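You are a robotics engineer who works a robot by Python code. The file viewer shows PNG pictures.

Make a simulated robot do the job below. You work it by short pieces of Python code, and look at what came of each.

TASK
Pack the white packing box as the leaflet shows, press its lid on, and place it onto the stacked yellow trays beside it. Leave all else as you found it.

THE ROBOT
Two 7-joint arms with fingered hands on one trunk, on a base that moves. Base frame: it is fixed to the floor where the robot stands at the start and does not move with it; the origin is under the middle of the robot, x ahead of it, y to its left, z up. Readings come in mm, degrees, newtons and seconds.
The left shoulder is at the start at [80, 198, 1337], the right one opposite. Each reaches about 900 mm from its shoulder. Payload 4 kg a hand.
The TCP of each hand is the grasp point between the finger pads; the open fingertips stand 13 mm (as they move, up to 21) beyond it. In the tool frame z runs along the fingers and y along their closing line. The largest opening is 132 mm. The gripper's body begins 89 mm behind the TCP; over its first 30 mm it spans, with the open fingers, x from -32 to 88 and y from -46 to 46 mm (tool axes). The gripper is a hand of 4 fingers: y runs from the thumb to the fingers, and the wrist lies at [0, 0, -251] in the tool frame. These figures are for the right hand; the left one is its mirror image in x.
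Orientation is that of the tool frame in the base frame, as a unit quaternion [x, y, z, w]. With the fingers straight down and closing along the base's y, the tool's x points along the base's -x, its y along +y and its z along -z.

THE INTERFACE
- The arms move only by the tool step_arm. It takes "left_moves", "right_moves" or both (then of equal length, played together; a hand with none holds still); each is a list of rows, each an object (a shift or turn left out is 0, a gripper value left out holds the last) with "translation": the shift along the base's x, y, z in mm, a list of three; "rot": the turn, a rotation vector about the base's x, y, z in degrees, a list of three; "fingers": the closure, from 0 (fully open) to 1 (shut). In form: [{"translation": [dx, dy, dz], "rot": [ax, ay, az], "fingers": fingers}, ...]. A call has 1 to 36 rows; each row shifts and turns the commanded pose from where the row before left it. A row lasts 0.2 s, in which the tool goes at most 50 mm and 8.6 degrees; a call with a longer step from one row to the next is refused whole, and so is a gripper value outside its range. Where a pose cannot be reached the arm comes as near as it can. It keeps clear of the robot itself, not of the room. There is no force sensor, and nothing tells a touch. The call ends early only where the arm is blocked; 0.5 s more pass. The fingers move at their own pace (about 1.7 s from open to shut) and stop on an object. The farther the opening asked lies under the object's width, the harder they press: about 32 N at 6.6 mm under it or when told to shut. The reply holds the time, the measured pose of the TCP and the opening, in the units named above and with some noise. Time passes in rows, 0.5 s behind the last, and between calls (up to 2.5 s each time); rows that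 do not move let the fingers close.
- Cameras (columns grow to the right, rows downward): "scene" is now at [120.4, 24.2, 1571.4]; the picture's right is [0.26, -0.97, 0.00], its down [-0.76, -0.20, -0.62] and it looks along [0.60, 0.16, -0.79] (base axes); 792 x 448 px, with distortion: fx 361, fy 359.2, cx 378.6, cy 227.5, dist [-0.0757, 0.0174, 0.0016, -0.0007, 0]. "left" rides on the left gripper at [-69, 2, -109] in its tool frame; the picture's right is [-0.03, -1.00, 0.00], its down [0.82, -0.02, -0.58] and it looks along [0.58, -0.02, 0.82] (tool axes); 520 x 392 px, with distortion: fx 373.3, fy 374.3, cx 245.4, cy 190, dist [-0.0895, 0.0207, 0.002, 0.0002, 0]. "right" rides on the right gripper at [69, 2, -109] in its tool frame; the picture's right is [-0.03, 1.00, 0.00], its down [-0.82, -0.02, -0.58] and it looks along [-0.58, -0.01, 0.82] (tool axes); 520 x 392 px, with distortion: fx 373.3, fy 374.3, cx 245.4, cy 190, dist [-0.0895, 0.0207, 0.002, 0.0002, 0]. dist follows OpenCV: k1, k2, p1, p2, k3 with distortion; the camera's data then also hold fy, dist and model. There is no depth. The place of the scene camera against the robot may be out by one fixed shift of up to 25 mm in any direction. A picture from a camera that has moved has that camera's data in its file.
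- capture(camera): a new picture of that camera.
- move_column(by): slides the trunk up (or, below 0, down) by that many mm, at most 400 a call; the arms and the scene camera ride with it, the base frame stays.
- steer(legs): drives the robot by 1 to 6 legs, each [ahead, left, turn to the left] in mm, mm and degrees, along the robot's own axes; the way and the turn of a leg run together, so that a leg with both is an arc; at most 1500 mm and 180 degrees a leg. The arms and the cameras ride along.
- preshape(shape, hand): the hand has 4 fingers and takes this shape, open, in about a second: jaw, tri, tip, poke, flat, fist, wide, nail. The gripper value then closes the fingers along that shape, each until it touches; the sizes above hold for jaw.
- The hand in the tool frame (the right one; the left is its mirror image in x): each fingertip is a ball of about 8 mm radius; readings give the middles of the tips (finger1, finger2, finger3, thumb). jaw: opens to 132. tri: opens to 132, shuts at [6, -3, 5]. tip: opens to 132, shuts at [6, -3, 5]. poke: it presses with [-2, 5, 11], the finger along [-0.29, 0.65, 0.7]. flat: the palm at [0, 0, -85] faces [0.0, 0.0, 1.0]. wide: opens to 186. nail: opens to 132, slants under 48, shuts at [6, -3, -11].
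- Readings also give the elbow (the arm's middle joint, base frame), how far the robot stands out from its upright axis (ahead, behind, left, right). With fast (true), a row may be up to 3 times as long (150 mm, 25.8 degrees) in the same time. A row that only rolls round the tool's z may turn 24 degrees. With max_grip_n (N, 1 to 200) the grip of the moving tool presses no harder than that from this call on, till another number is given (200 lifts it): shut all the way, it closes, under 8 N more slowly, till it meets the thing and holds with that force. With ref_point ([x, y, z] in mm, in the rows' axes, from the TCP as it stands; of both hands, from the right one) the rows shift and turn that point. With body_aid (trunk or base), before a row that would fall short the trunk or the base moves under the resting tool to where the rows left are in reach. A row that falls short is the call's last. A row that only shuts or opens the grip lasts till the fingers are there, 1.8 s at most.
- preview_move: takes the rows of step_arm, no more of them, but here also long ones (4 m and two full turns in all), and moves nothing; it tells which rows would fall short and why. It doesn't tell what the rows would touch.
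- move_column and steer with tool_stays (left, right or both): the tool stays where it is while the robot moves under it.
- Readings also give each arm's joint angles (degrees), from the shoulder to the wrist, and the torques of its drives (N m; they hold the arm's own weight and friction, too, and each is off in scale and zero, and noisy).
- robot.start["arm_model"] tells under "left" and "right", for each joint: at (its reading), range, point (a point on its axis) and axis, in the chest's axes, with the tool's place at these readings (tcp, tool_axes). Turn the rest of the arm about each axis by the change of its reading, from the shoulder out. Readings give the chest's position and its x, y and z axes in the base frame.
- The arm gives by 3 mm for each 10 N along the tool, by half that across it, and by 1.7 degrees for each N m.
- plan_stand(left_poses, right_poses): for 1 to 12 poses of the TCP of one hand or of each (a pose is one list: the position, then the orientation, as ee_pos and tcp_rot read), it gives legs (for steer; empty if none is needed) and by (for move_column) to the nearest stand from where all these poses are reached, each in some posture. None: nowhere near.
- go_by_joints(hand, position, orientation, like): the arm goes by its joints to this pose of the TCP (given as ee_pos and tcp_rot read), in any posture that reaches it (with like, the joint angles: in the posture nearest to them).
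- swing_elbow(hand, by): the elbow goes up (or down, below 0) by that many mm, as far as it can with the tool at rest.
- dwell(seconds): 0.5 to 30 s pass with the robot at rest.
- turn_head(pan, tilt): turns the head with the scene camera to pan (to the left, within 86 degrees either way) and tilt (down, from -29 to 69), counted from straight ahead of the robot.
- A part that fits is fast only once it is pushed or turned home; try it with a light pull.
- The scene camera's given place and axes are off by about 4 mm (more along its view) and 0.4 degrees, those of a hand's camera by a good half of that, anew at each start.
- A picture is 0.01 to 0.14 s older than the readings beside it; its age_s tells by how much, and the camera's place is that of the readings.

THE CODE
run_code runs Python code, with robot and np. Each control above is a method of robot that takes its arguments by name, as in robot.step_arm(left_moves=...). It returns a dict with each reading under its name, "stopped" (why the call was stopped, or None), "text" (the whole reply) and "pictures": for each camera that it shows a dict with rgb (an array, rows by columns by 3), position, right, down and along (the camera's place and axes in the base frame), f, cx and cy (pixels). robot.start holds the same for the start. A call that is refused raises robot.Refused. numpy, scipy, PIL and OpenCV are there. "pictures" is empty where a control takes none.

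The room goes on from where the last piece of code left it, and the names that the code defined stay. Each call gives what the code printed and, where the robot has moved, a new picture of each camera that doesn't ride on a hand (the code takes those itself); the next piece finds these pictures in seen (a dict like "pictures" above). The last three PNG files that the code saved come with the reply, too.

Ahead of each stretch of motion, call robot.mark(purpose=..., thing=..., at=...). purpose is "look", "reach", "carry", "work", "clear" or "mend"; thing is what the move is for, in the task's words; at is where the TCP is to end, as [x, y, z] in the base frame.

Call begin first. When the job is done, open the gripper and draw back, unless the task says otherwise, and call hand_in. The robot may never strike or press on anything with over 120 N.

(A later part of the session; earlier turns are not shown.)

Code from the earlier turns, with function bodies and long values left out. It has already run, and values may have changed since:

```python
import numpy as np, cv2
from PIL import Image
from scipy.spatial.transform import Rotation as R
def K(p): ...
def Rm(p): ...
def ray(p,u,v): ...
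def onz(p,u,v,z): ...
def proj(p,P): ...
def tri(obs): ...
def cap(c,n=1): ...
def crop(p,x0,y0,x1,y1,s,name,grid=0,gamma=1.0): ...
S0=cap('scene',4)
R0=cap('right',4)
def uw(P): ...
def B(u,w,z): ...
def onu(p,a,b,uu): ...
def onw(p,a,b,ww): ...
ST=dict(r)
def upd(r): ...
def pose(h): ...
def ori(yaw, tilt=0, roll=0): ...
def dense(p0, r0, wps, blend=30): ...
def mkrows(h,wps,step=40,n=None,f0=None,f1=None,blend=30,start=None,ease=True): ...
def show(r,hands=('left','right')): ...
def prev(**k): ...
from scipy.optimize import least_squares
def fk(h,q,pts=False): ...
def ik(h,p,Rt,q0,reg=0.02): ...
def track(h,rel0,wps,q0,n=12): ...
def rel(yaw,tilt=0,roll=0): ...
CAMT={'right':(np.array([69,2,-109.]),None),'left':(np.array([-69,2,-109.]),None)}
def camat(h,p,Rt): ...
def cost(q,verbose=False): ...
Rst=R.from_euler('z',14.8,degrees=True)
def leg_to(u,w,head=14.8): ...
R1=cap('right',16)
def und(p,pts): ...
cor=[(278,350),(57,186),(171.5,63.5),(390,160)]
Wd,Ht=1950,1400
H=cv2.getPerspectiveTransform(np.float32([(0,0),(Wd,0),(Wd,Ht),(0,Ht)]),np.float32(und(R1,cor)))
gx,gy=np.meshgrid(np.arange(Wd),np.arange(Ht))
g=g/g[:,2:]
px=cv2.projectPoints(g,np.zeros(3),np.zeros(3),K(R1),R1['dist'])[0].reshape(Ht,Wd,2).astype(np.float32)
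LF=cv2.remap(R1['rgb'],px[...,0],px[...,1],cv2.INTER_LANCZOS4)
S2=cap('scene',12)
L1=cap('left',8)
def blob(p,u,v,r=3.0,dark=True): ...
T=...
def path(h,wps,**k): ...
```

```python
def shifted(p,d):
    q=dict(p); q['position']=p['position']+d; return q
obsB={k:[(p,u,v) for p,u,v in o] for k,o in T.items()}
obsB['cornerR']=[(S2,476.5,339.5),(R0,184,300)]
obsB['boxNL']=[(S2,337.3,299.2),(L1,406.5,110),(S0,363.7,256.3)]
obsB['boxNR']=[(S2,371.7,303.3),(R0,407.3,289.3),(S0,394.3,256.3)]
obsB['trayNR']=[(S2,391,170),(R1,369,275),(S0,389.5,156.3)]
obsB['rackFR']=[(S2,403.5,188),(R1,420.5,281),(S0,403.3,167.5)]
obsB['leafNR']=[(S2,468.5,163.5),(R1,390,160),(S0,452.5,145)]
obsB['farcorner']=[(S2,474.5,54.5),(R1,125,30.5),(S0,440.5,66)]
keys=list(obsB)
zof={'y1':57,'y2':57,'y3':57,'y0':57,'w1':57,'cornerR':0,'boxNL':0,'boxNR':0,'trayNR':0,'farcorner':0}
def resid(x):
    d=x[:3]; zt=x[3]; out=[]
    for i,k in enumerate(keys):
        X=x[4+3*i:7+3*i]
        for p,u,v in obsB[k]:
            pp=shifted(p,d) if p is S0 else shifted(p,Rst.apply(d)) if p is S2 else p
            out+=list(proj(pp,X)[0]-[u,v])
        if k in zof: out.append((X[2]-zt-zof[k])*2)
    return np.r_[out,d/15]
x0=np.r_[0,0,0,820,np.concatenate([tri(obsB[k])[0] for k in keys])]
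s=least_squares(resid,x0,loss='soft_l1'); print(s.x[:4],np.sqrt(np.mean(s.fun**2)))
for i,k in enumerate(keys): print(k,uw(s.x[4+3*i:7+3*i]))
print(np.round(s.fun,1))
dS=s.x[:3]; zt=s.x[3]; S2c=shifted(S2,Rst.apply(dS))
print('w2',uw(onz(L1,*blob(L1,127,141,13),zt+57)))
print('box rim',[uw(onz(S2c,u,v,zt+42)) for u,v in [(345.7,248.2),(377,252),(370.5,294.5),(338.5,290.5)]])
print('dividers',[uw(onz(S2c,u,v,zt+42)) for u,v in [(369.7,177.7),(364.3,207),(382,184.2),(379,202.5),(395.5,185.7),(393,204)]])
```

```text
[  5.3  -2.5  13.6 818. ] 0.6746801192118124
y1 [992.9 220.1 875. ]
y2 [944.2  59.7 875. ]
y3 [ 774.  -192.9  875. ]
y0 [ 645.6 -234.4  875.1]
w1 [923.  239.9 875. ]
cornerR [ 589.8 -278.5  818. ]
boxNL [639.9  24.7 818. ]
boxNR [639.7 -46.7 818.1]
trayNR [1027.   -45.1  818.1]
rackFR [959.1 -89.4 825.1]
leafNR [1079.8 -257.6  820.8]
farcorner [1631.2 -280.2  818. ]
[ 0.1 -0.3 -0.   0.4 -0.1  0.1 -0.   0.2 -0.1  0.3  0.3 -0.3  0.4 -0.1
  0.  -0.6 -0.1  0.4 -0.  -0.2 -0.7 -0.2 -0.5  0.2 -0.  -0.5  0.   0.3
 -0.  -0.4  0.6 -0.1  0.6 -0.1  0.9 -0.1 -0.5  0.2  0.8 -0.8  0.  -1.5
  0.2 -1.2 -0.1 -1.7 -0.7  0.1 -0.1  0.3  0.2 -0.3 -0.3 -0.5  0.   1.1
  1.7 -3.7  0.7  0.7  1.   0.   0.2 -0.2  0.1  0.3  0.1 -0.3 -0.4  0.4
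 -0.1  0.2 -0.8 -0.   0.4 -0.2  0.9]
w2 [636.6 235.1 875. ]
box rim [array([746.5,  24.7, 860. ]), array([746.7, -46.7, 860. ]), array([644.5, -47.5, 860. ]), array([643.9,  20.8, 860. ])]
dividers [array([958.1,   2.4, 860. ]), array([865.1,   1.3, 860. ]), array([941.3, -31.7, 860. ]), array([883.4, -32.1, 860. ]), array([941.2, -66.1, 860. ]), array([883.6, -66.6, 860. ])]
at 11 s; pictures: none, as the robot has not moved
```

```python
def short(**k):
    t=robot.preview_move(**k)['text'].split('\n')[0]; return t[:170]
def longrows(h,wps,du=0,dz=0,dw=0):
    p,r_=pose(h); rows=[]
    for P,o in wps:
        P=B(P[0]-du,P[1]-dw,P[2]-dz); rows.append({'translation':[float(x) for x in P-p],'rot':[float(x) for x in np.degrees((o*r_.inv()).as_rotvec())]}); p,r_=P,o
    return rows
LW=[((800,30,960),ori(0)),((912,2,900),ori(0)),((912,2,855),ori(0)),((912,2,920),ori(0)),((693,-12,920),ori(0)),((693,-12,855),ori(0)),((693,-12,940),ori(0)),
    ((637,235,940),ori(0)),((637,235,865),ori(0)),((637,235,950),ori(0)),((660,-28,950),ori(0)),((660,-28,865),ori(0)),((660,-28,950),ori(0)),((923,240,930),ori(0)),((923,240,865),ori(0)),((993,220,930),ori(0)),((993,220,865),ori(0))]
RW=[((800,-280,1060),ori(90)),((693,-170,950),ori(90)),((912,-66,910),ori(0)),((912,-66,855),ori(0)),((912,-32,855),ori(0)),((912,-32,920),ori(0)),((678,-12,920),ori(90)),((678,-12,855),ori(90)),((678,-12,950),ori(90)),
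    ((646,-234,940),ori(90)),((646,-234,865),ori(90)),((646,-234,950),ori(90)),((774,-193,865),ori(90))]
for du,dz in ((0,0),(40,0),(60,0),(60,-30),(80,0),(60,30)):
    print(du,dz,'|',short(left_moves=longrows('left',LW,du,dz))); print('       |',short(right_moves=longrows('right',RW,du,dz)))
```

```text
0 0 | left hand would fall short: row 11, 15, 16, 17 (row 11: the arm would meet the robot's body; short by 176.0 mm and 0.0 degrees; no clear posture reaches the last pose fro
       | right hand would fall short: row 3, 4, 5, 6 (row 3: the arm is stretched; short by 9.0 mm and 3.0 degrees; another posture of the arm reaches the last pose; with body_aid
40 0 | left hand would fall short: row 8, 9, 10, 11, 16, 17 (row 8: the arm would meet the robot's body; short by 121.0 mm and 0.0 degrees; the last pose is in reach with the tr
       | right hand would fall short: row 5 (row 5: the arm is stretched; short by 6.0 mm and 0.0 degrees; another posture of the arm reaches the last pose; with body_aid the robo
60 0 | left hand would fall short: row 8, 9, 10, 11, 17 (row 8: the arm would meet the robot's body; short by 123.0 mm and 0.0 degrees; the last pose is in reach with the trunk 
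       | right hand would fall short: row 1, 2 (row 1: joint 3, 6 at its end (1 is at the shoulder); short by 31.0 mm and 3.0 degrees; another posture of the arm reaches the last 
60 -30 | left hand would fall short: row 8, 9, 10, 11, 13 (row 8: the arm would meet the robot's body; short by 125.0 mm and 0.0 degrees; another posture of the arm reaches the la
       | right hand would fall short: row 1, 2 (row 1: joint 3, 6 at its end (1 is at the shoulder); short by 64.0 mm and 6.0 degrees; another posture of the arm reaches the last 
80 0 | left hand would fall short: row 8, 9, 10, 11 (row 8: the arm would meet the robot's body; short by 127.0 mm and 0.0 degrees; another posture of the arm reaches the last p
       | right hand would fall short: row 1, 2 (row 1: joint 3, 6 at its end (1 is at the shoulder); short by 61.0 mm and 5.0 degrees; another posture of the arm reaches the last 
60 30 | left hand would fall short: row 8, 11, 12, 17 (row 8: the arm would meet the robot's body; short by 123.0 mm and 0.0 degrees; the last pose is in reach with the trunk mov
       | every row is in reach
at 11 s; pictures: scene
```

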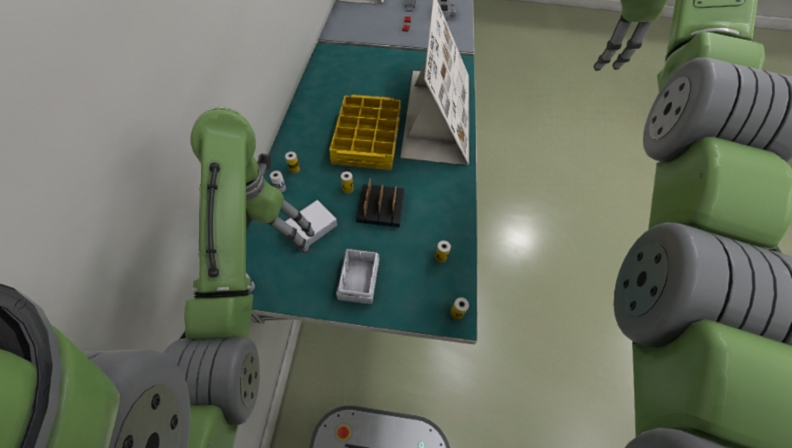

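```python
import re
def fails(**k):
    t=robot.preview_move(**k)['text'].split('\n')[0]
    m=re.search(r'short: row ([\d, ]+)\(.*?: (.*?); short by ([\d.]+)',t); return 'ok' if not m else m.group(1)+m.group(2)[:22]+' '+m.group(3)
LW=[((912,2,900),ori(0)),((912,2,855),ori(0)),((912,2,920),ori(0)),((693,-12,915),ori(0)),((693,-12,855),ori(0)),((693,-12,915),ori(0)),
    ((690,200,930),ori(0)),((637,235,905),ori(0)),((637,235,865),ori(0)),((637,235,900),ori(0)),((700,80,925),ori(0)),((660,-28,920),ori(0)),((660,-28,865),ori(0)),((660,-28,905),ori(0)),((923,240,920),ori(0)),((923,240,865),ori(0)),((993,220,910),ori(0)),((993,220,868),ori(0)),((724,-28,940),ori(0))]
RW=[((800,-280,1000),ori(90)),((693,-170,940),ori(90)),((912,-66,910),ori(0)),((912,-66,855),ori(0)),((912,-32,855),ori(0)),((912,-32,920),ori(0)),((678,-12,920),ori(90)),((678,-12,855),ori(90)),((678,-12,930),ori(90)),
    ((646,-234,915),ori(90)),((646,-234,865),ori(90)),((646,-234,915),ori(90)),((774,-193,865),ori(90))]
for du,dw,dz in ((60,0,0),(60,0,20),(60,0,40),(60,0,70),(80,0,0),(80,0,20),(80,0,40),(80,0,70),(70,25,0),(70,25,30),(70,25,60)):
    print(du,dw,dz,'| L',fails(left_moves=longrows('left',LW,du,dz,dw)),'| R',fails(right_moves=longrows('right',RW,du,dz,dw)))
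```

```text
60 0 0 | L 7, 18 the arm would meet the 80.0 | R ok
60 0 20 | L 18 the arm is stretched 39.0 | R ok
60 0 40 | L 17, 18 the arm is stretched 11.0 | R 5 the arm is stretched 5.0
60 0 70 | L 17, 18 the arm is stretched 33.0 | R 4, 5 the arm is stretched 4.0
80 0 0 | L 7 the arm would meet the 84.0 | R ok
80 0 20 | L 7 the arm would meet the 83.0 | R ok
80 0 40 | L 7, 18 the arm would meet the 83.0 | R ok
80 0 70 | L 18 the arm is stretched 38.0 | R ok
70 25 0 | L 7 the arm would meet the 59.0 | R ok
70 25 30 | L 7, 18 the arm would meet the 57.0 | R ok
70 25 60 | L 18 the arm is stretched 39.0 | R ok
at 11 s; pictures: scene
```

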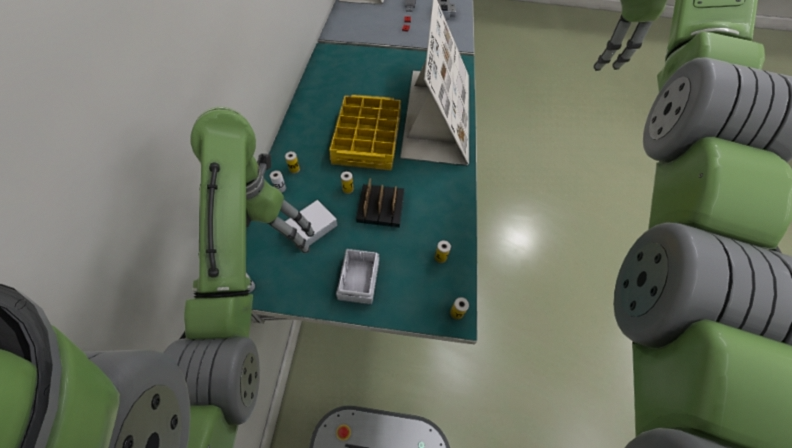

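```python
robot.mark(purpose='reach',thing='long divider',at=[float(x) for x in B(865,10,970)])
r=robot.steer(legs=[[75,0,0]]); show(r)
rr=path('right',[((693,-175,945),ori(90))],step=42)
lr=path('left',[((865,10,970),ori(0))],n=len(rr))
t=short(left_moves=lr,right_moves=rr); print(len(rr),t)
if 'every row' in t:
    show(robot.step_arm(left_moves=lr,right_moves=rr))
    L2=cap('left',10); R2=cap('right',10)
    crop(L2,0,0,520,392,3,'a.png',50); crop(R2,0,0,520,392,3,'b.png',50)
```

```text
t 12.7 stopped None
left uwz [764.  156.2 987.4] z-axis [-0.004, 0.001, -1.0] y-axis [0.004, 1.0, 0.001] grip 132.2 J [11.3, -32.8, 91.7, 56.8, 66.4, -155.4, 145.0] elbow [ 472.3  101.8 1143.2]
right uwz [1167.4 -430.7 1236.5] z-axis [0.554, 0.038, -0.831] y-axis [-0.811, -0.2, -0.55] grip 131.8 J [11.8, 85.8, 7.2, 18.5, 160.7, 93.8, -51.4] elbow [ 728.6 -380.2 1371.8]
base [339.0, -27.7, 14.8] chest [ 331.1 -112.1 1338.7] out [924.0, 275.0, 352.0, 417.0]
17 every row is in reach
t 16.6 stopped None
left uwz [862.1   9.2 970.9] z-axis [-0.002, 0.0, -1.0] y-axis [0.004, 1.0, 0.0] grip 132.2 J [-9.4, -2.6, 76.4, 34.8, 53.3, -139.3, 152.7] elbow [ 561.9   59.3 1162. ]
right uwz [ 687.1 -175.5  945.7] z-axis [0.008, -0.004, -1.0] y-axis [-1.0, -0.001, -0.008] grip 131.8 J [-25.8, -40.0, 76.6, 78.8, 114.2, 154.1, -39.9] elbow [ 420.8 -301.4 1103.4]
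base [338.6, -27.8, 14.8] chest [ 324.4 -113.5 1340.9] out [635.0, 275.0, 276.0, 320.0]
at 17 s; pictures: scene, a.png, b.png
```

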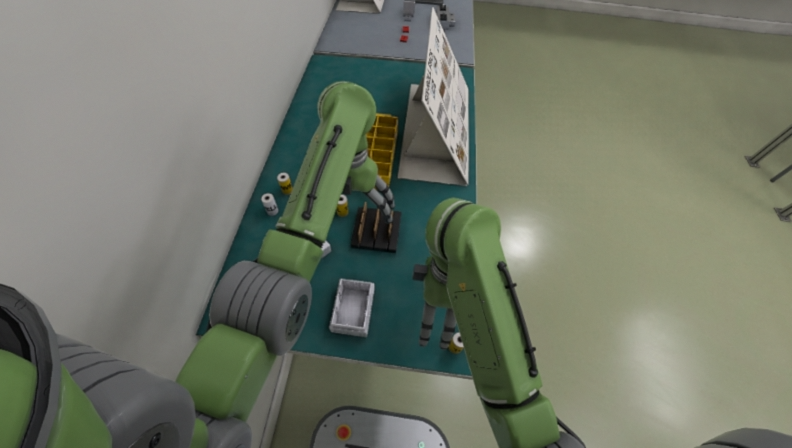

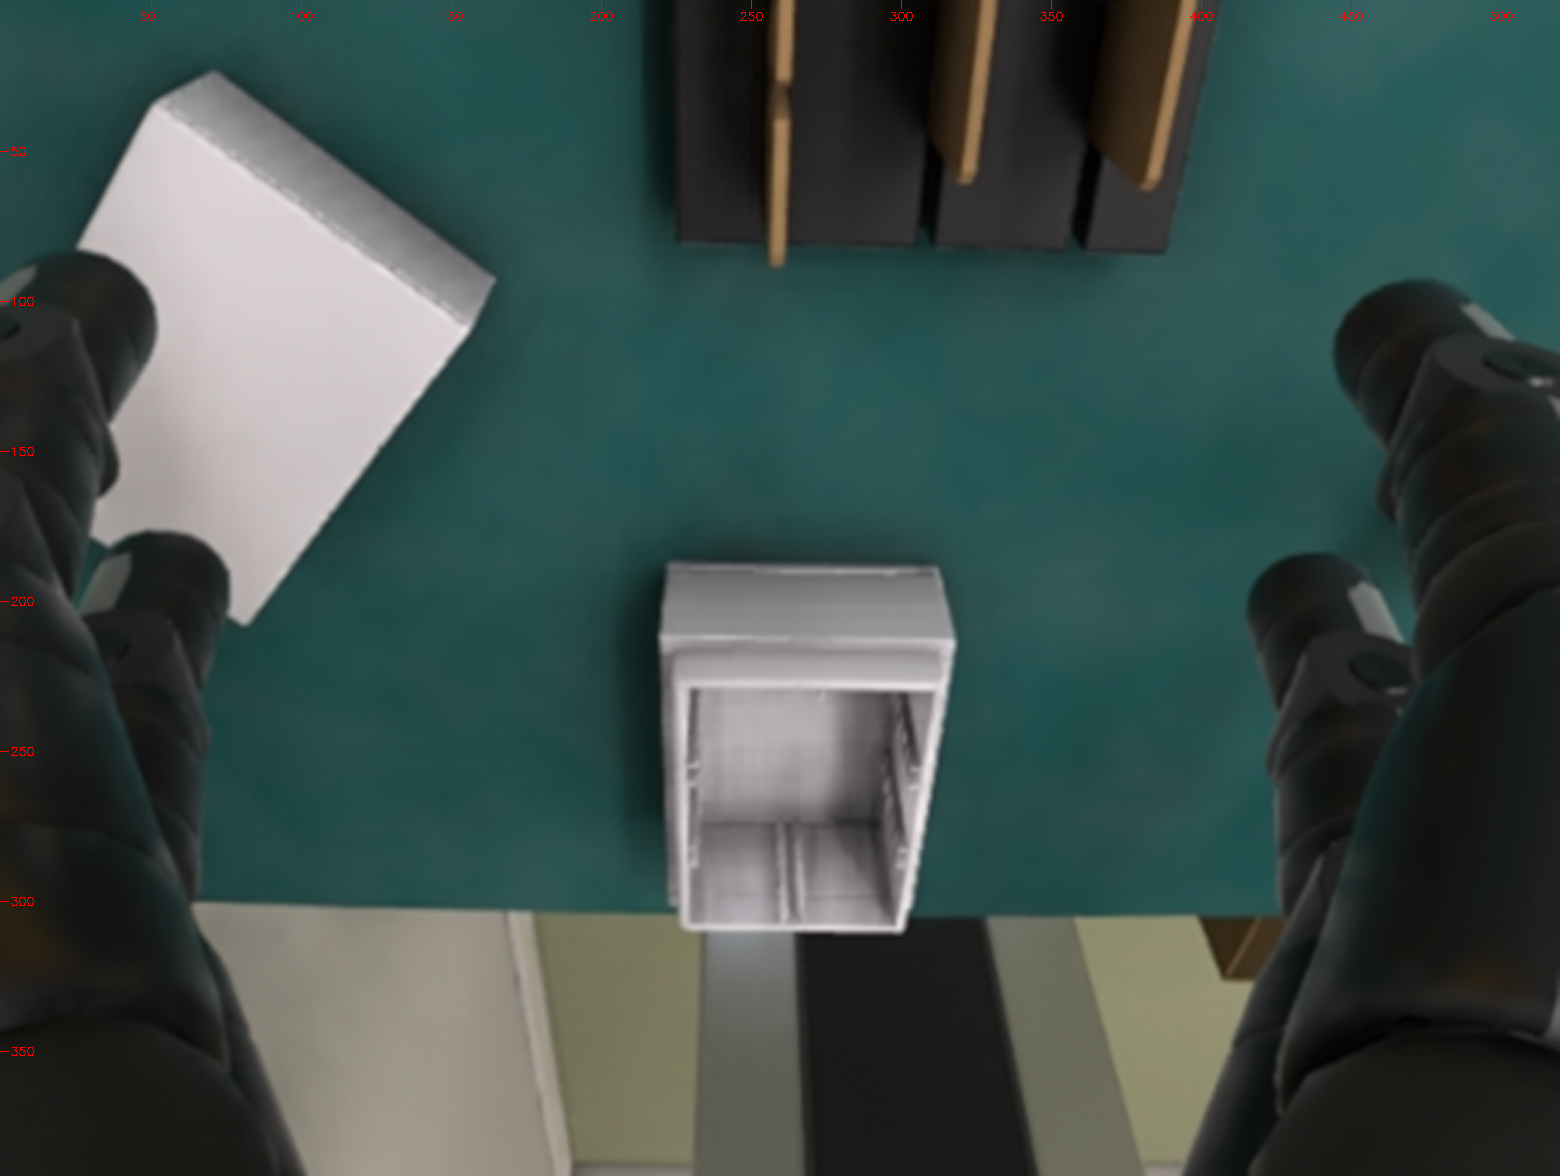

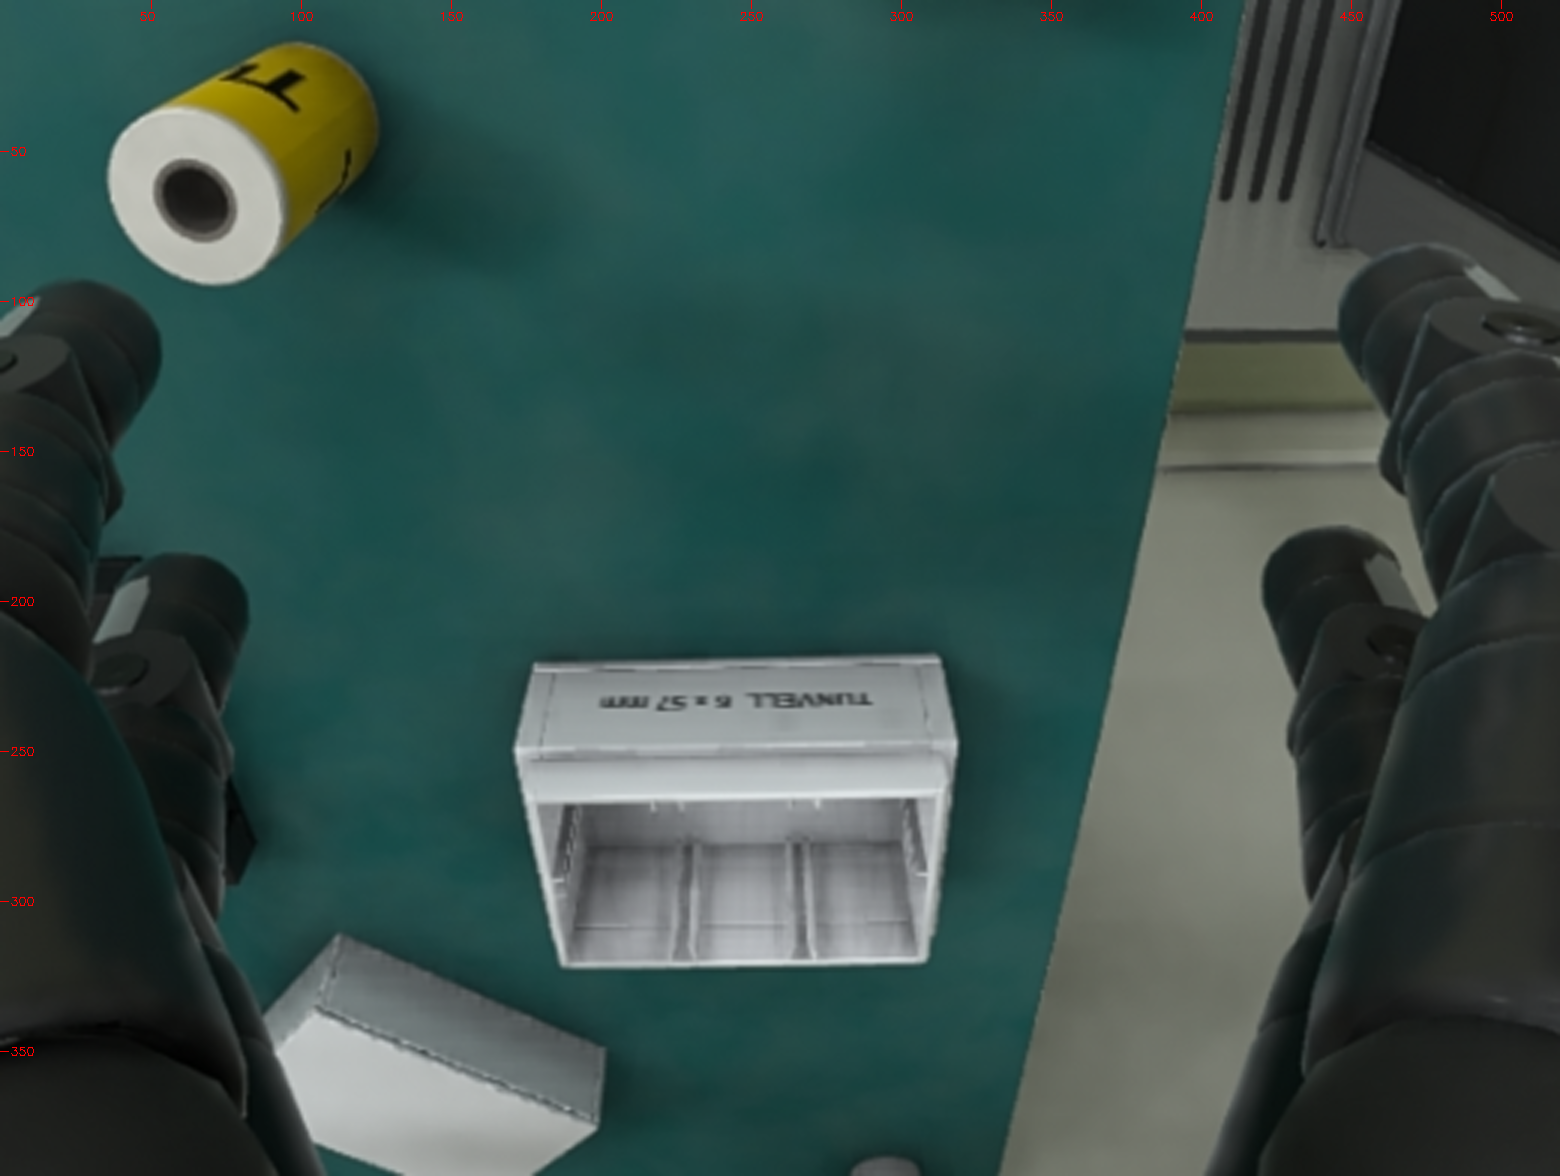

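```python
r=robot.capture(camera='left'); print(r.keys()); 
ps=[robot.capture(camera='left')['pictures']['left'] for i in range(8)]
print(np.std([p['position'] for p in ps],0).round(2).tolist(),np.std([p['along'] for p in ps],0).round(5).tolist())
L2=cap('left',20); R2=cap('right',20); S3=cap('scene',10)
print(ST['left_fingertips'],ST['right_fingertips'])
crop(L2,210,180,330,320,9,'a.png',10,1.3); crop(R2,165,210,325,330,9,'b.png',10,1.3); crop(L2,215,0,415,100,7,'c.png',10,0.7)
```

```text
dict_keys(['stopped', 'text', 'taken', 'pictures'])
[0.0, 0.0, 0.0] [0.0, 0.0, 0.0]
[[-17.9, 73.7, 4.4], [17.9, 73.9, 5.5], [17.8, -74.4, 4.7], [-17.8, -74.4, 5.6]] [[18.0, 74.1, 4.3], [-17.6, 74.1, 5.1], [-18.2, -74.1, 4.7], [18.7, -74.4, 4.7]]
at 17 s; pictures: a.png, b.png, c.png
```

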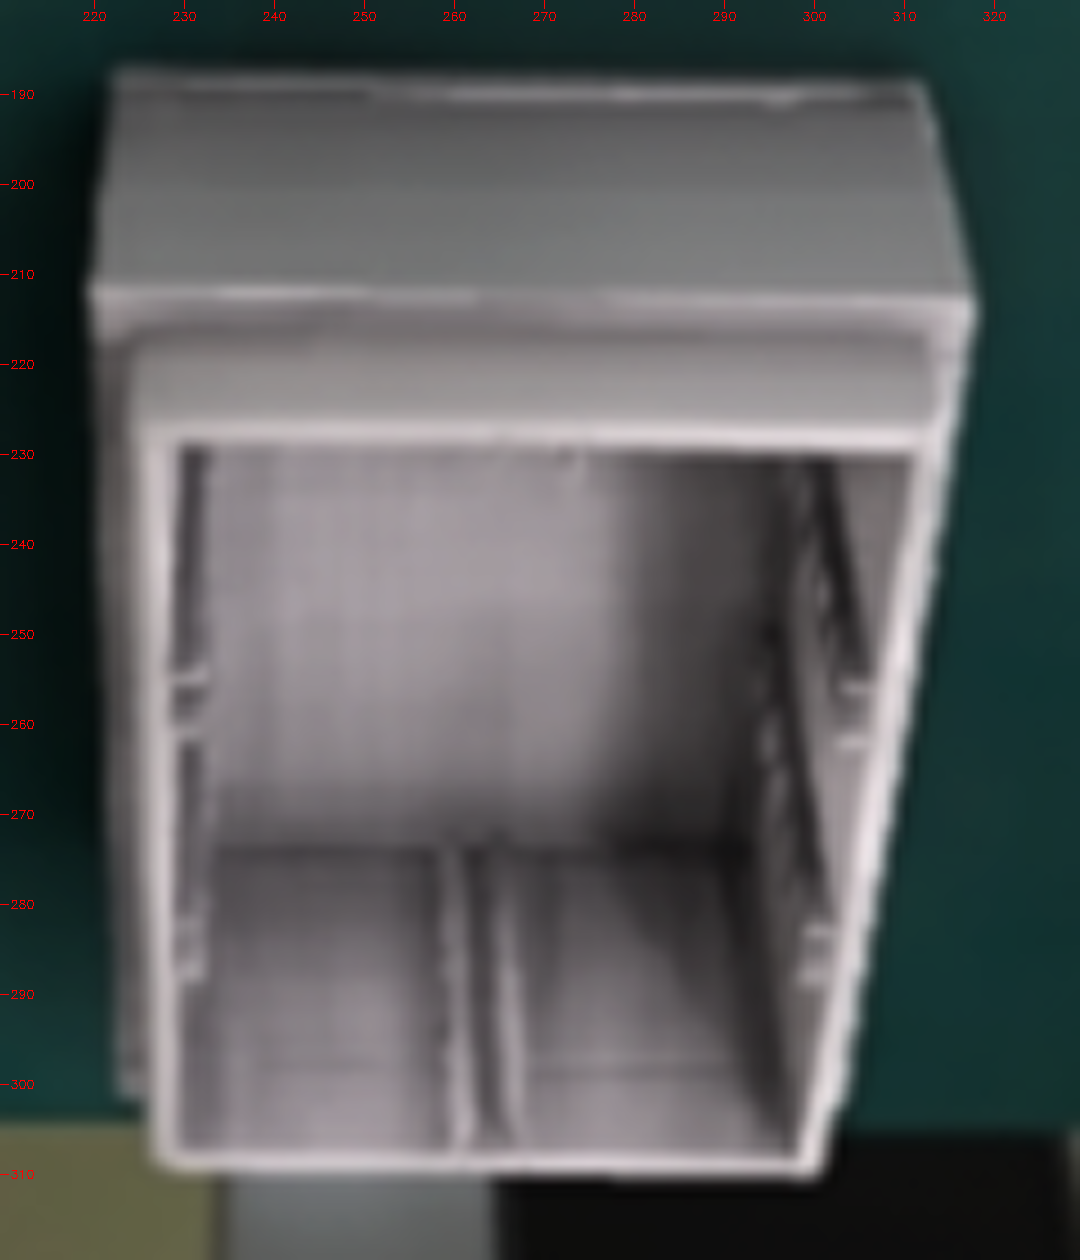

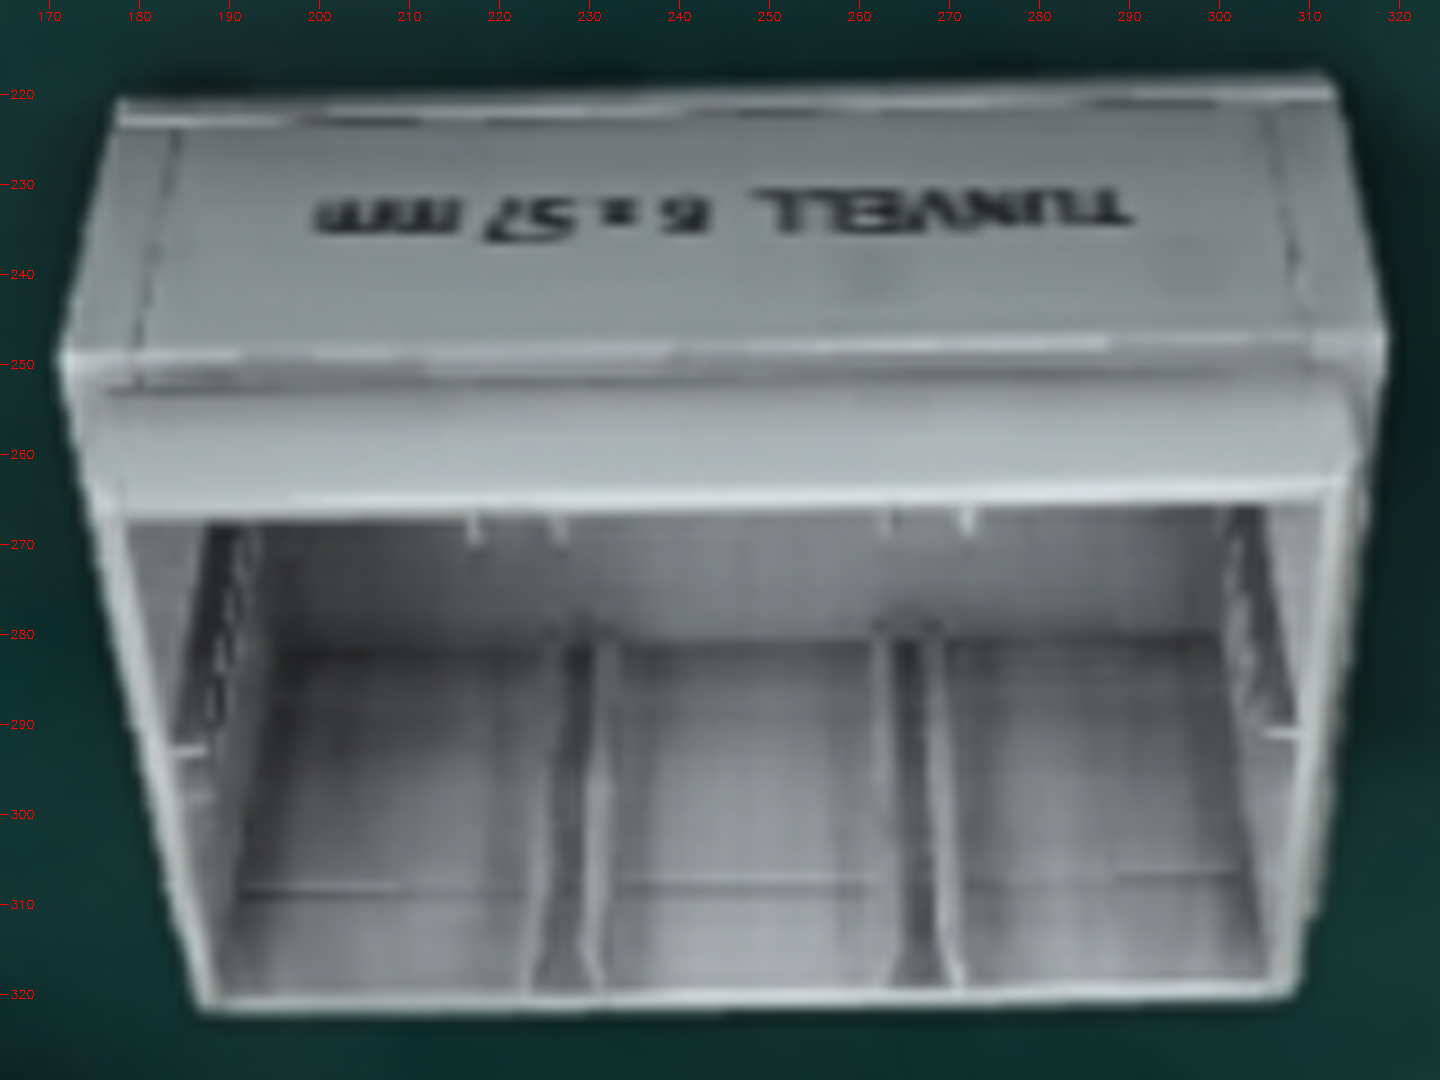

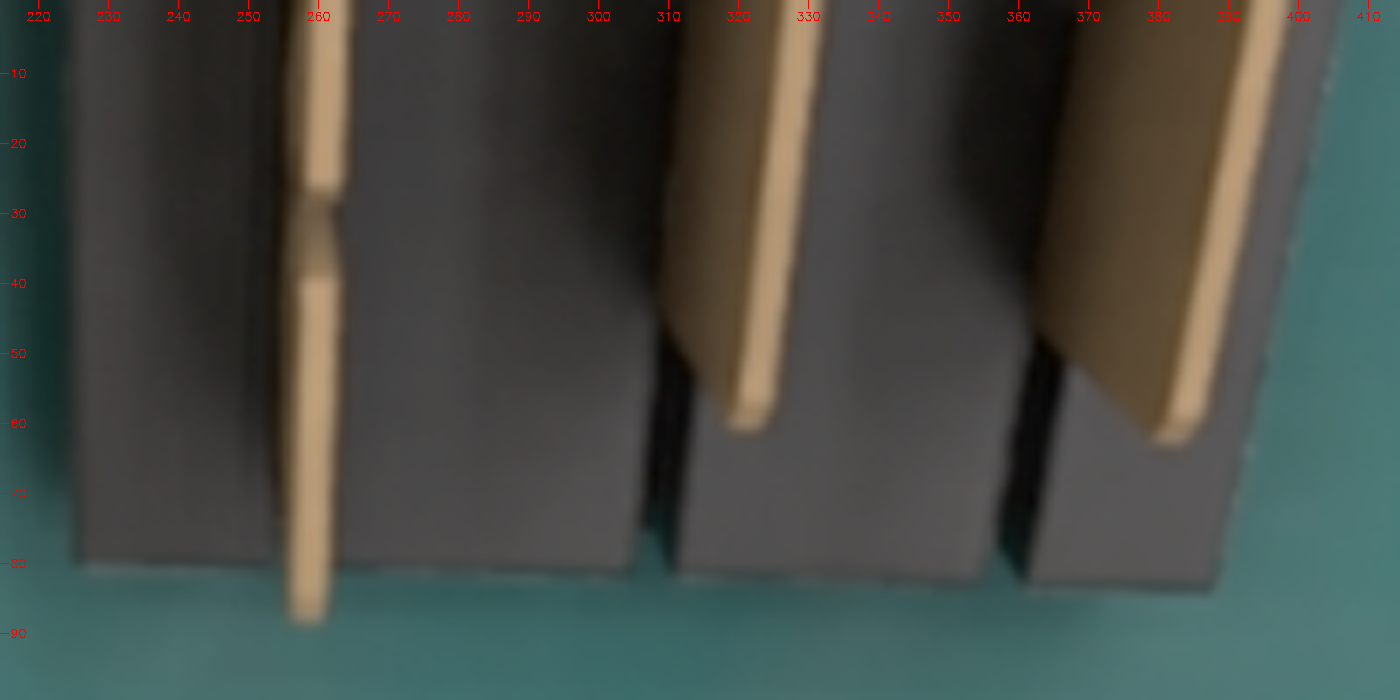

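```python
from scipy.ndimage import map_coordinates, gaussian_filter
TP={}
def toolpose(h,p):
    # tool pose that belongs to picture p
    M=Rm(p).T@CAMT[h][1]; uu,_,vv=np.linalg.svd(M); M=uu@vv
    return p['position']-M@CAMT[h][0],M
for h,p in (('left',L2),('right',R2)):
    tp,tr=pose(h); print(h,tr.inv().apply(p['position']-tp).round(2).tolist(),np.round((tr.as_matrix().T@Rm(p).T).T,4).tolist())
def toolcam(h,d=np.zeros(6)):
    q=dict(R0); A=CAMT[h][1]@R.from_rotvec(np.radians(d[3:])).as_matrix().T
    q['position']=CAMT[h][0]+d[:3]; q['right'],q['down'],q['along']=A; return q
def sphere_outline(cm,c,rad,angs):
    v=np.array(c)-cm['position']; D=np.linalg.norm(v); v/=D
    e1=cm['right']-(cm['right']@v)*v; e1/=np.linalg.norm(e1); e2=np.cross(v,e1); a=np.arcsin(rad/D)
    return proj(cm,[cm['position']+100*(np.cos(a)*v+np.sin(a)*(np.cos(t)*e1+np.sin(t)*e2)) for t in np.radians(angs)])
for h,p in (('left',L2),('right',R2)):
    cm=toolcam(h); im=cv2.resize((255*(p['rgb']/255.)**.6).astype(np.uint8),None,fx=6,fy=6,interpolation=cv2.INTER_CUBIC)
    for c in ST[h+'_fingertips']:
        for x,y in sphere_outline(cm,c,8,range(0,360,10)): cv2.circle(im,(int((x+.5)*6),int((y+.5)*6)),2,(255,0,0),-1)
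    Image.fromarray(np.hstack([im[420:1500,:660],im[420:1500,-720:]])).save(h+'.png')
```

```text
left [-68.87, 1.06, -109.04] [[-0.0257, -0.9997, 0.0032], [0.8165, -0.0229, -0.5769], [0.5768, -0.0122, 0.8168]]
right [69.71, 1.58, -109.05] [[-0.0242, 0.9997, -0.0007], [-0.8157, -0.0202, -0.5779], [-0.5779, -0.0135, 0.8161]]
at 17 s; pictures: left.png, right.png
```

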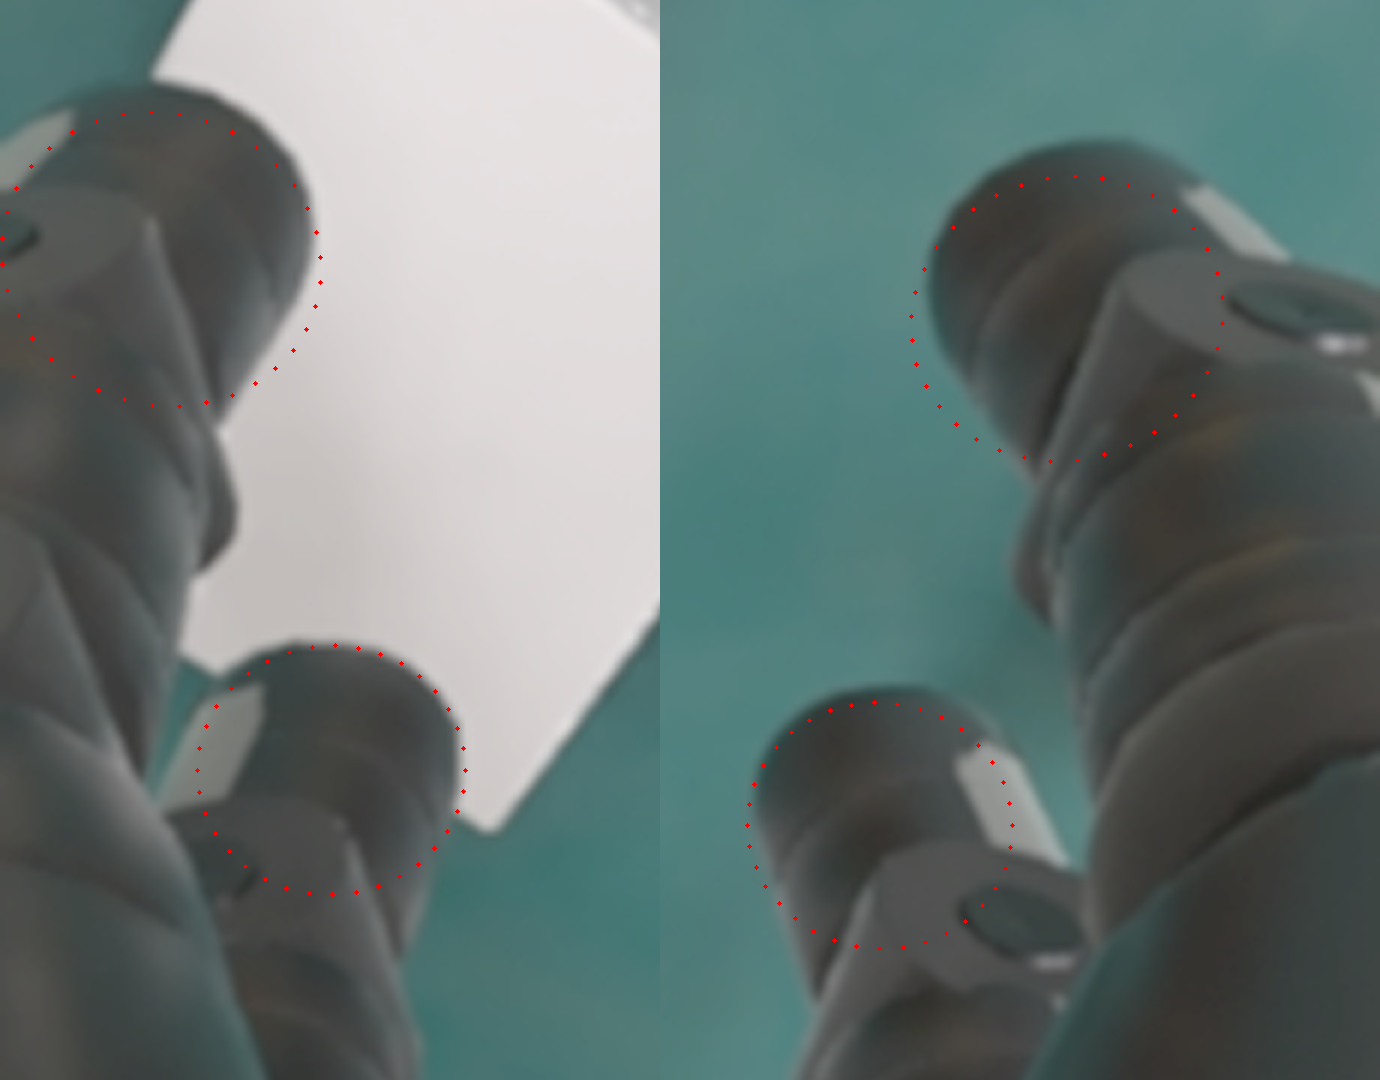

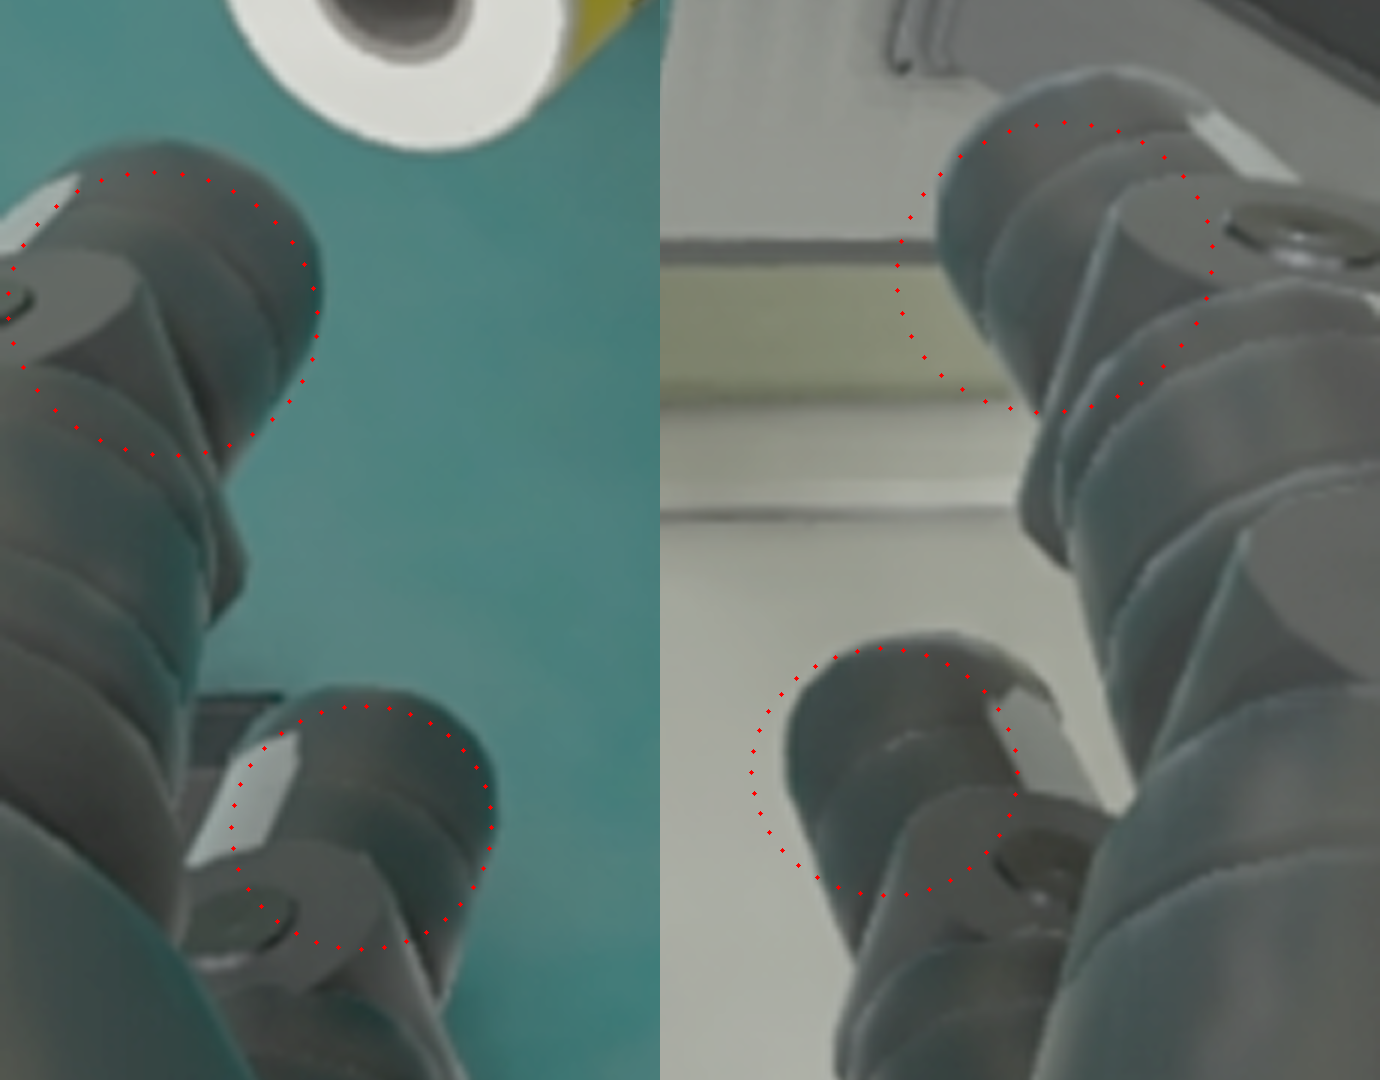

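```python
def orth(M): a,_,b=np.linalg.svd(M); return a@b
CAMT['left']=(np.array([-68.9,1.7,-108.9]),orth(np.array([[-0.0257,-0.9997,0.001],[0.8165,-0.0215,-0.5769],[0.5768,-0.015,0.8168]])))
CAMT['right']=(np.array([69.,1.7,-109.1]),orth(np.array([[-0.0255,0.9997,0.0005],[-0.8165,-0.0205,-0.5772],[-0.577,-0.0145,0.8166]])))
def tipedges(h,p,cm):
    out=[]; im=gaussian_filter(p['rgb'].astype(float),(0.5,0.5,0))
    for c in [[18,74,5],[-18,74,5],[18,-74,5],[-18,-74,5]]:
        c0=proj(cm,c)[0]; angs=np.arange(-100,1,10) if c0[0]<260 else np.arange(-180,-79,10)
        for o in sphere_outline(cm,c,8,angs):
            d=(o-c0); L=np.linalg.norm(d); d/=L; ts=np.arange(L-9,L+11,.1)
            prof=np.stack([map_coordinates(im[...,k],[c0[1]+ts*d[1],c0[0]+ts*d[0]],order=3,mode='nearest') for k in range(3)],1)
            g=np.linalg.norm(np.gradient(prof,axis=0),axis=1); i=g.argmax()
            if g[i]>0.8: out.append((c,c0+ts[i]*d))
    return out
TE={'left':tipedges('left',L2,toolcam('left'))+tipedges('left',L1,toolcam('left')),'right':tipedges('right',R2,toolcam('right'))+tipedges('right',R0,toolcam('right'))}
TEn={h:(np.array([c for c,_ in TE[h]],float),np.c_[und(R0,[e for _,e in TE[h]]),np.ones(len(TE[h]))]) for h in TE}
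def tipres(h,d,rad,dz,dy):
    cm=toolcam(h,d); C,N=TEn[h]; D=N@Rm(cm); D/=np.linalg.norm(D,axis=1)[:,None]
    V=C+np.c_[0*C[:,0],np.sign(C[:,1])*dy,0*C[:,0]+dz]-cm['position']
    return np.linalg.norm(np.cross(V,D),axis=1)-rad
def corr(h,p,d,e=np.zeros(6)):
    tp,M=toolpose(h,p); M=R.from_rotvec(np.radians(e[3:])).as_matrix()@M; tp=tp+e[:3]; c=toolcam(h,d); q=dict(p)
    q['position']=tp+M@c['position']; q['right'],q['down'],q['along']=(M@Rm(c).T).T; return q
def boxpt(b,kind,su,sw):
    cu,cw,yaw,zt,Lo,Wo,hs,Li,Wi,hr=b
    a,c,z={'f':(Lo/2,Wo/2,0),'s':(Lo/2,Wo/2,hs),'r':(Li/2,Wi/2,hr)}[kind]; t=np.radians(yaw)
    return B(cu+su*a*np.cos(t)-sw*c*np.sin(t),cw+su*a*np.sin(t)+sw*c*np.cos(t),zt+z)
BO=[('left',L2,[('f',1,1,221.9,186.8),('f',1,-1,311.9,188.4),('s',1,1,219.2,211.2),('s',1,-1,318.1,212.5),('r',1,1,229.5,228.7),('r',1,-1,311.2,230.1),('r',-1,1,229.5,307.3),('r',-1,-1,298.1,308.2),('s',-1,1,222.5,301.4)]),
    ('right',R2,[('f',1,-1,177.5,220.4),('f',-1,-1,312.6,217.3),('s',1,-1,170.9,248.6),('s',-1,-1,318.7,246.2),('r',1,-1,178.3,267.4),('r',-1,-1,311.5,265.3),('r',1,1,188.9,320.1),('r',-1,1,306.1,318.4)]),
    ('left',L1,[('f',-1,1,406.5,110)])]
def bres(x):
    b=x[:10]; D={'left':x[10:16],'right':x[16:22]}; out=[]
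    for i,(h,p,o) in enumerate(BO):
        e=x[25+6*i:31+6*i]; q=corr(h,p,D[h],e); out+=list(e/np.array([.3,.3,.3,.08,.08,.08]))
        out+=list(((proj(q,[boxpt(b,*k[:3]) for k in o])-[k[3:] for k in o])/.4).ravel())
    for h in D: out+=list(D[h]/np.array([1.5,1.5,2,.25,.25,.25]))+list(tipres(h,D[h],*x[22:25])/.8)
    return np.r_[out,(x[22]-8)/.5,x[23]/1,x[24]/1]
x0=np.r_[693,-12,0,818,108,76,30,95,63,42,np.zeros(12),8,0,0,np.zeros(6*len(BO))]
s=least_squares(bres,x0,loss='soft_l1'); X=s.x; np.set_printoptions(precision=2)
print('box',X[:10]); print('left',X[10:16],'right',X[16:22],'tip',X[22:25]); print(X[25:].reshape(-1,6)); print(s.fun[:60])
cov=np.linalg.inv(s.jac.T@s.jac); print('sd',np.sqrt(np.diag(cov))[:25])
DC={'left':X[10:16],'right':X[16:22]}; BX=X[:10]
L2c=corr('left',L2,DC['left'],X[25:31]); R2c=corr('right',R2,DC['right'],X[31:37])
print('ribs',[uw(onz(R2c,u,268,BX[3]+BX[9]-.5)) for u in (216.9,226.5,262.8,271.7)])
print('y3',uw(onz(R2c,*blob(R2,64.5,66,17),BX[3]+57)))
```

```text
box [692.57 -11.25   0.37 820.71 109.21  76.43  32.75  96.02  62.53  45.08]
left [2.8  0.99 1.8  0.11 0.24 0.03] right [-3.58 -1.27  1.56 -0.02  0.01  0.11] tip [ 7.89 -0.84 -1.09]
[[-0.01  0.02  0.06 -0.01  0.03  0.01]
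 [-0.03 -0.01 -0.05 -0.01  0.01 -0.01]
 [ 0.05 -0.   -0.01  0.   -0.01  0.01]]
[-0.05  0.05  0.21 -0.15  0.35  0.12 -0.01  0.23  0.83 -0.67  1.14  0.45
  0.46  0.28 -3.39 -0.26 -1.53 -1.35  0.03  1.38 -0.51  0.57  0.53 -0.32
 -0.11 -0.04 -0.17 -0.09  0.11 -0.07  0.2  -0.33  0.14  0.64 -0.21  0.1
  0.33 -0.62  0.28  0.11 -0.18 -0.25  0.31 -0.01 -1.07  0.29  0.16 -0.01
 -0.04  0.01 -0.13  0.1   0.06 -0.15  1.87  0.66  0.9   0.43  0.97  0.13]
sd [0.48 0.55 0.14 1.48 0.34 0.37 0.39 0.38 0.39 0.38 0.53 0.59 1.31 0.18
 0.16 0.12 0.52 0.53 1.33 0.16 0.18 0.12 0.29 1.24 0.46]
ribs [array([712.93, -40.76, 865.29]), array([705.96, -40.66, 865.29]), array([679.68, -40.2 , 865.29]), array([673.24, -40.07, 865.29])]
y3 [ 775.27 -192.32  877.71]
at 17 s; pictures: none, as the robot has not moved
```

```python
for z in (860,865,870): print(z,[uw(onz(L2c,u,v,z)) for u,v in [(258.4,88),(260,39.5),(260.7,26),(321.5,57.5),(382.8,59.5)]])
def op(wd): return float(np.clip(1-wd/132,0,1))
def go(h,wps,f0=None,f1=None,step=35,tail=0,blend=30,check=True,**k):
    rows=path(h,wps,step=step,f0=f0,f1=f1,blend=blend)+[{}]*tail
    if check:
        t=short(**{h+'_moves':rows})
        if 'every row' not in t: print('NOT MOVED',t); return None
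    r=robot.step_arm(**{h+'_moves':rows},**k); show(r,(h,)); return r
def mark(purpose,thing,p): robot.mark(purpose=purpose,thing=thing,at=[float(x) for x in B(*p)])
mark('reach','long divider',(922,2,915))
r=go('left',[((922,2,915),ori(0))],f0=0,f1=op(50),step=18)
L3=cap('left',12); crop(L3,0,0,520,392,3,'a.png',50,0.8); print(ST['left_fingertips'])
```

```text
860 [array([848.22,   1.76, 860.  ]), array([876.83,   2.  , 860.  ]), array([884.18,   1.92, 860.  ]), array([867.72, -34.12, 860.  ]), array([868.02, -70.42, 860.  ])]
865 [array([850.06,   1.97, 865.  ]), array([878.02,   2.21, 865.  ]), array([885.2 ,   2.13, 865.  ]), array([869.12, -33.09, 865.  ]), array([869.41, -68.55, 865.  ])]
870 [array([851.9 ,   2.18, 870.  ]), array([879.2 ,   2.41, 870.  ]), array([886.21,   2.34, 870.  ]), array([870.51, -32.05, 870.  ]), array([870.8 , -66.68, 870.  ])]
t 18.5 stopped None
left uwz [921.95   1.03 916.6 ] z-axis [0.001, 0.006, -1.0] y-axis [-0.007, 1.0, 0.006] grip 40.9 J [-9.2, 16.4, 53.3, 29.5, 42.6, -123.2, 142.3] elbow [ 616.37   48.25 1158.7 ]
base [338.6, -27.8, 14.8] chest [ 324.87 -113.55 1340.9 ] out [695.0, 275.0, 276.0, 320.0]
[[-17.7, 19.4, 2.2], [17.8, 18.4, 1.9], [18.0, -19.6, 1.9], [-18.3, -28.9, 3.9]]
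at 19 s; pictures: scene, a.png
```

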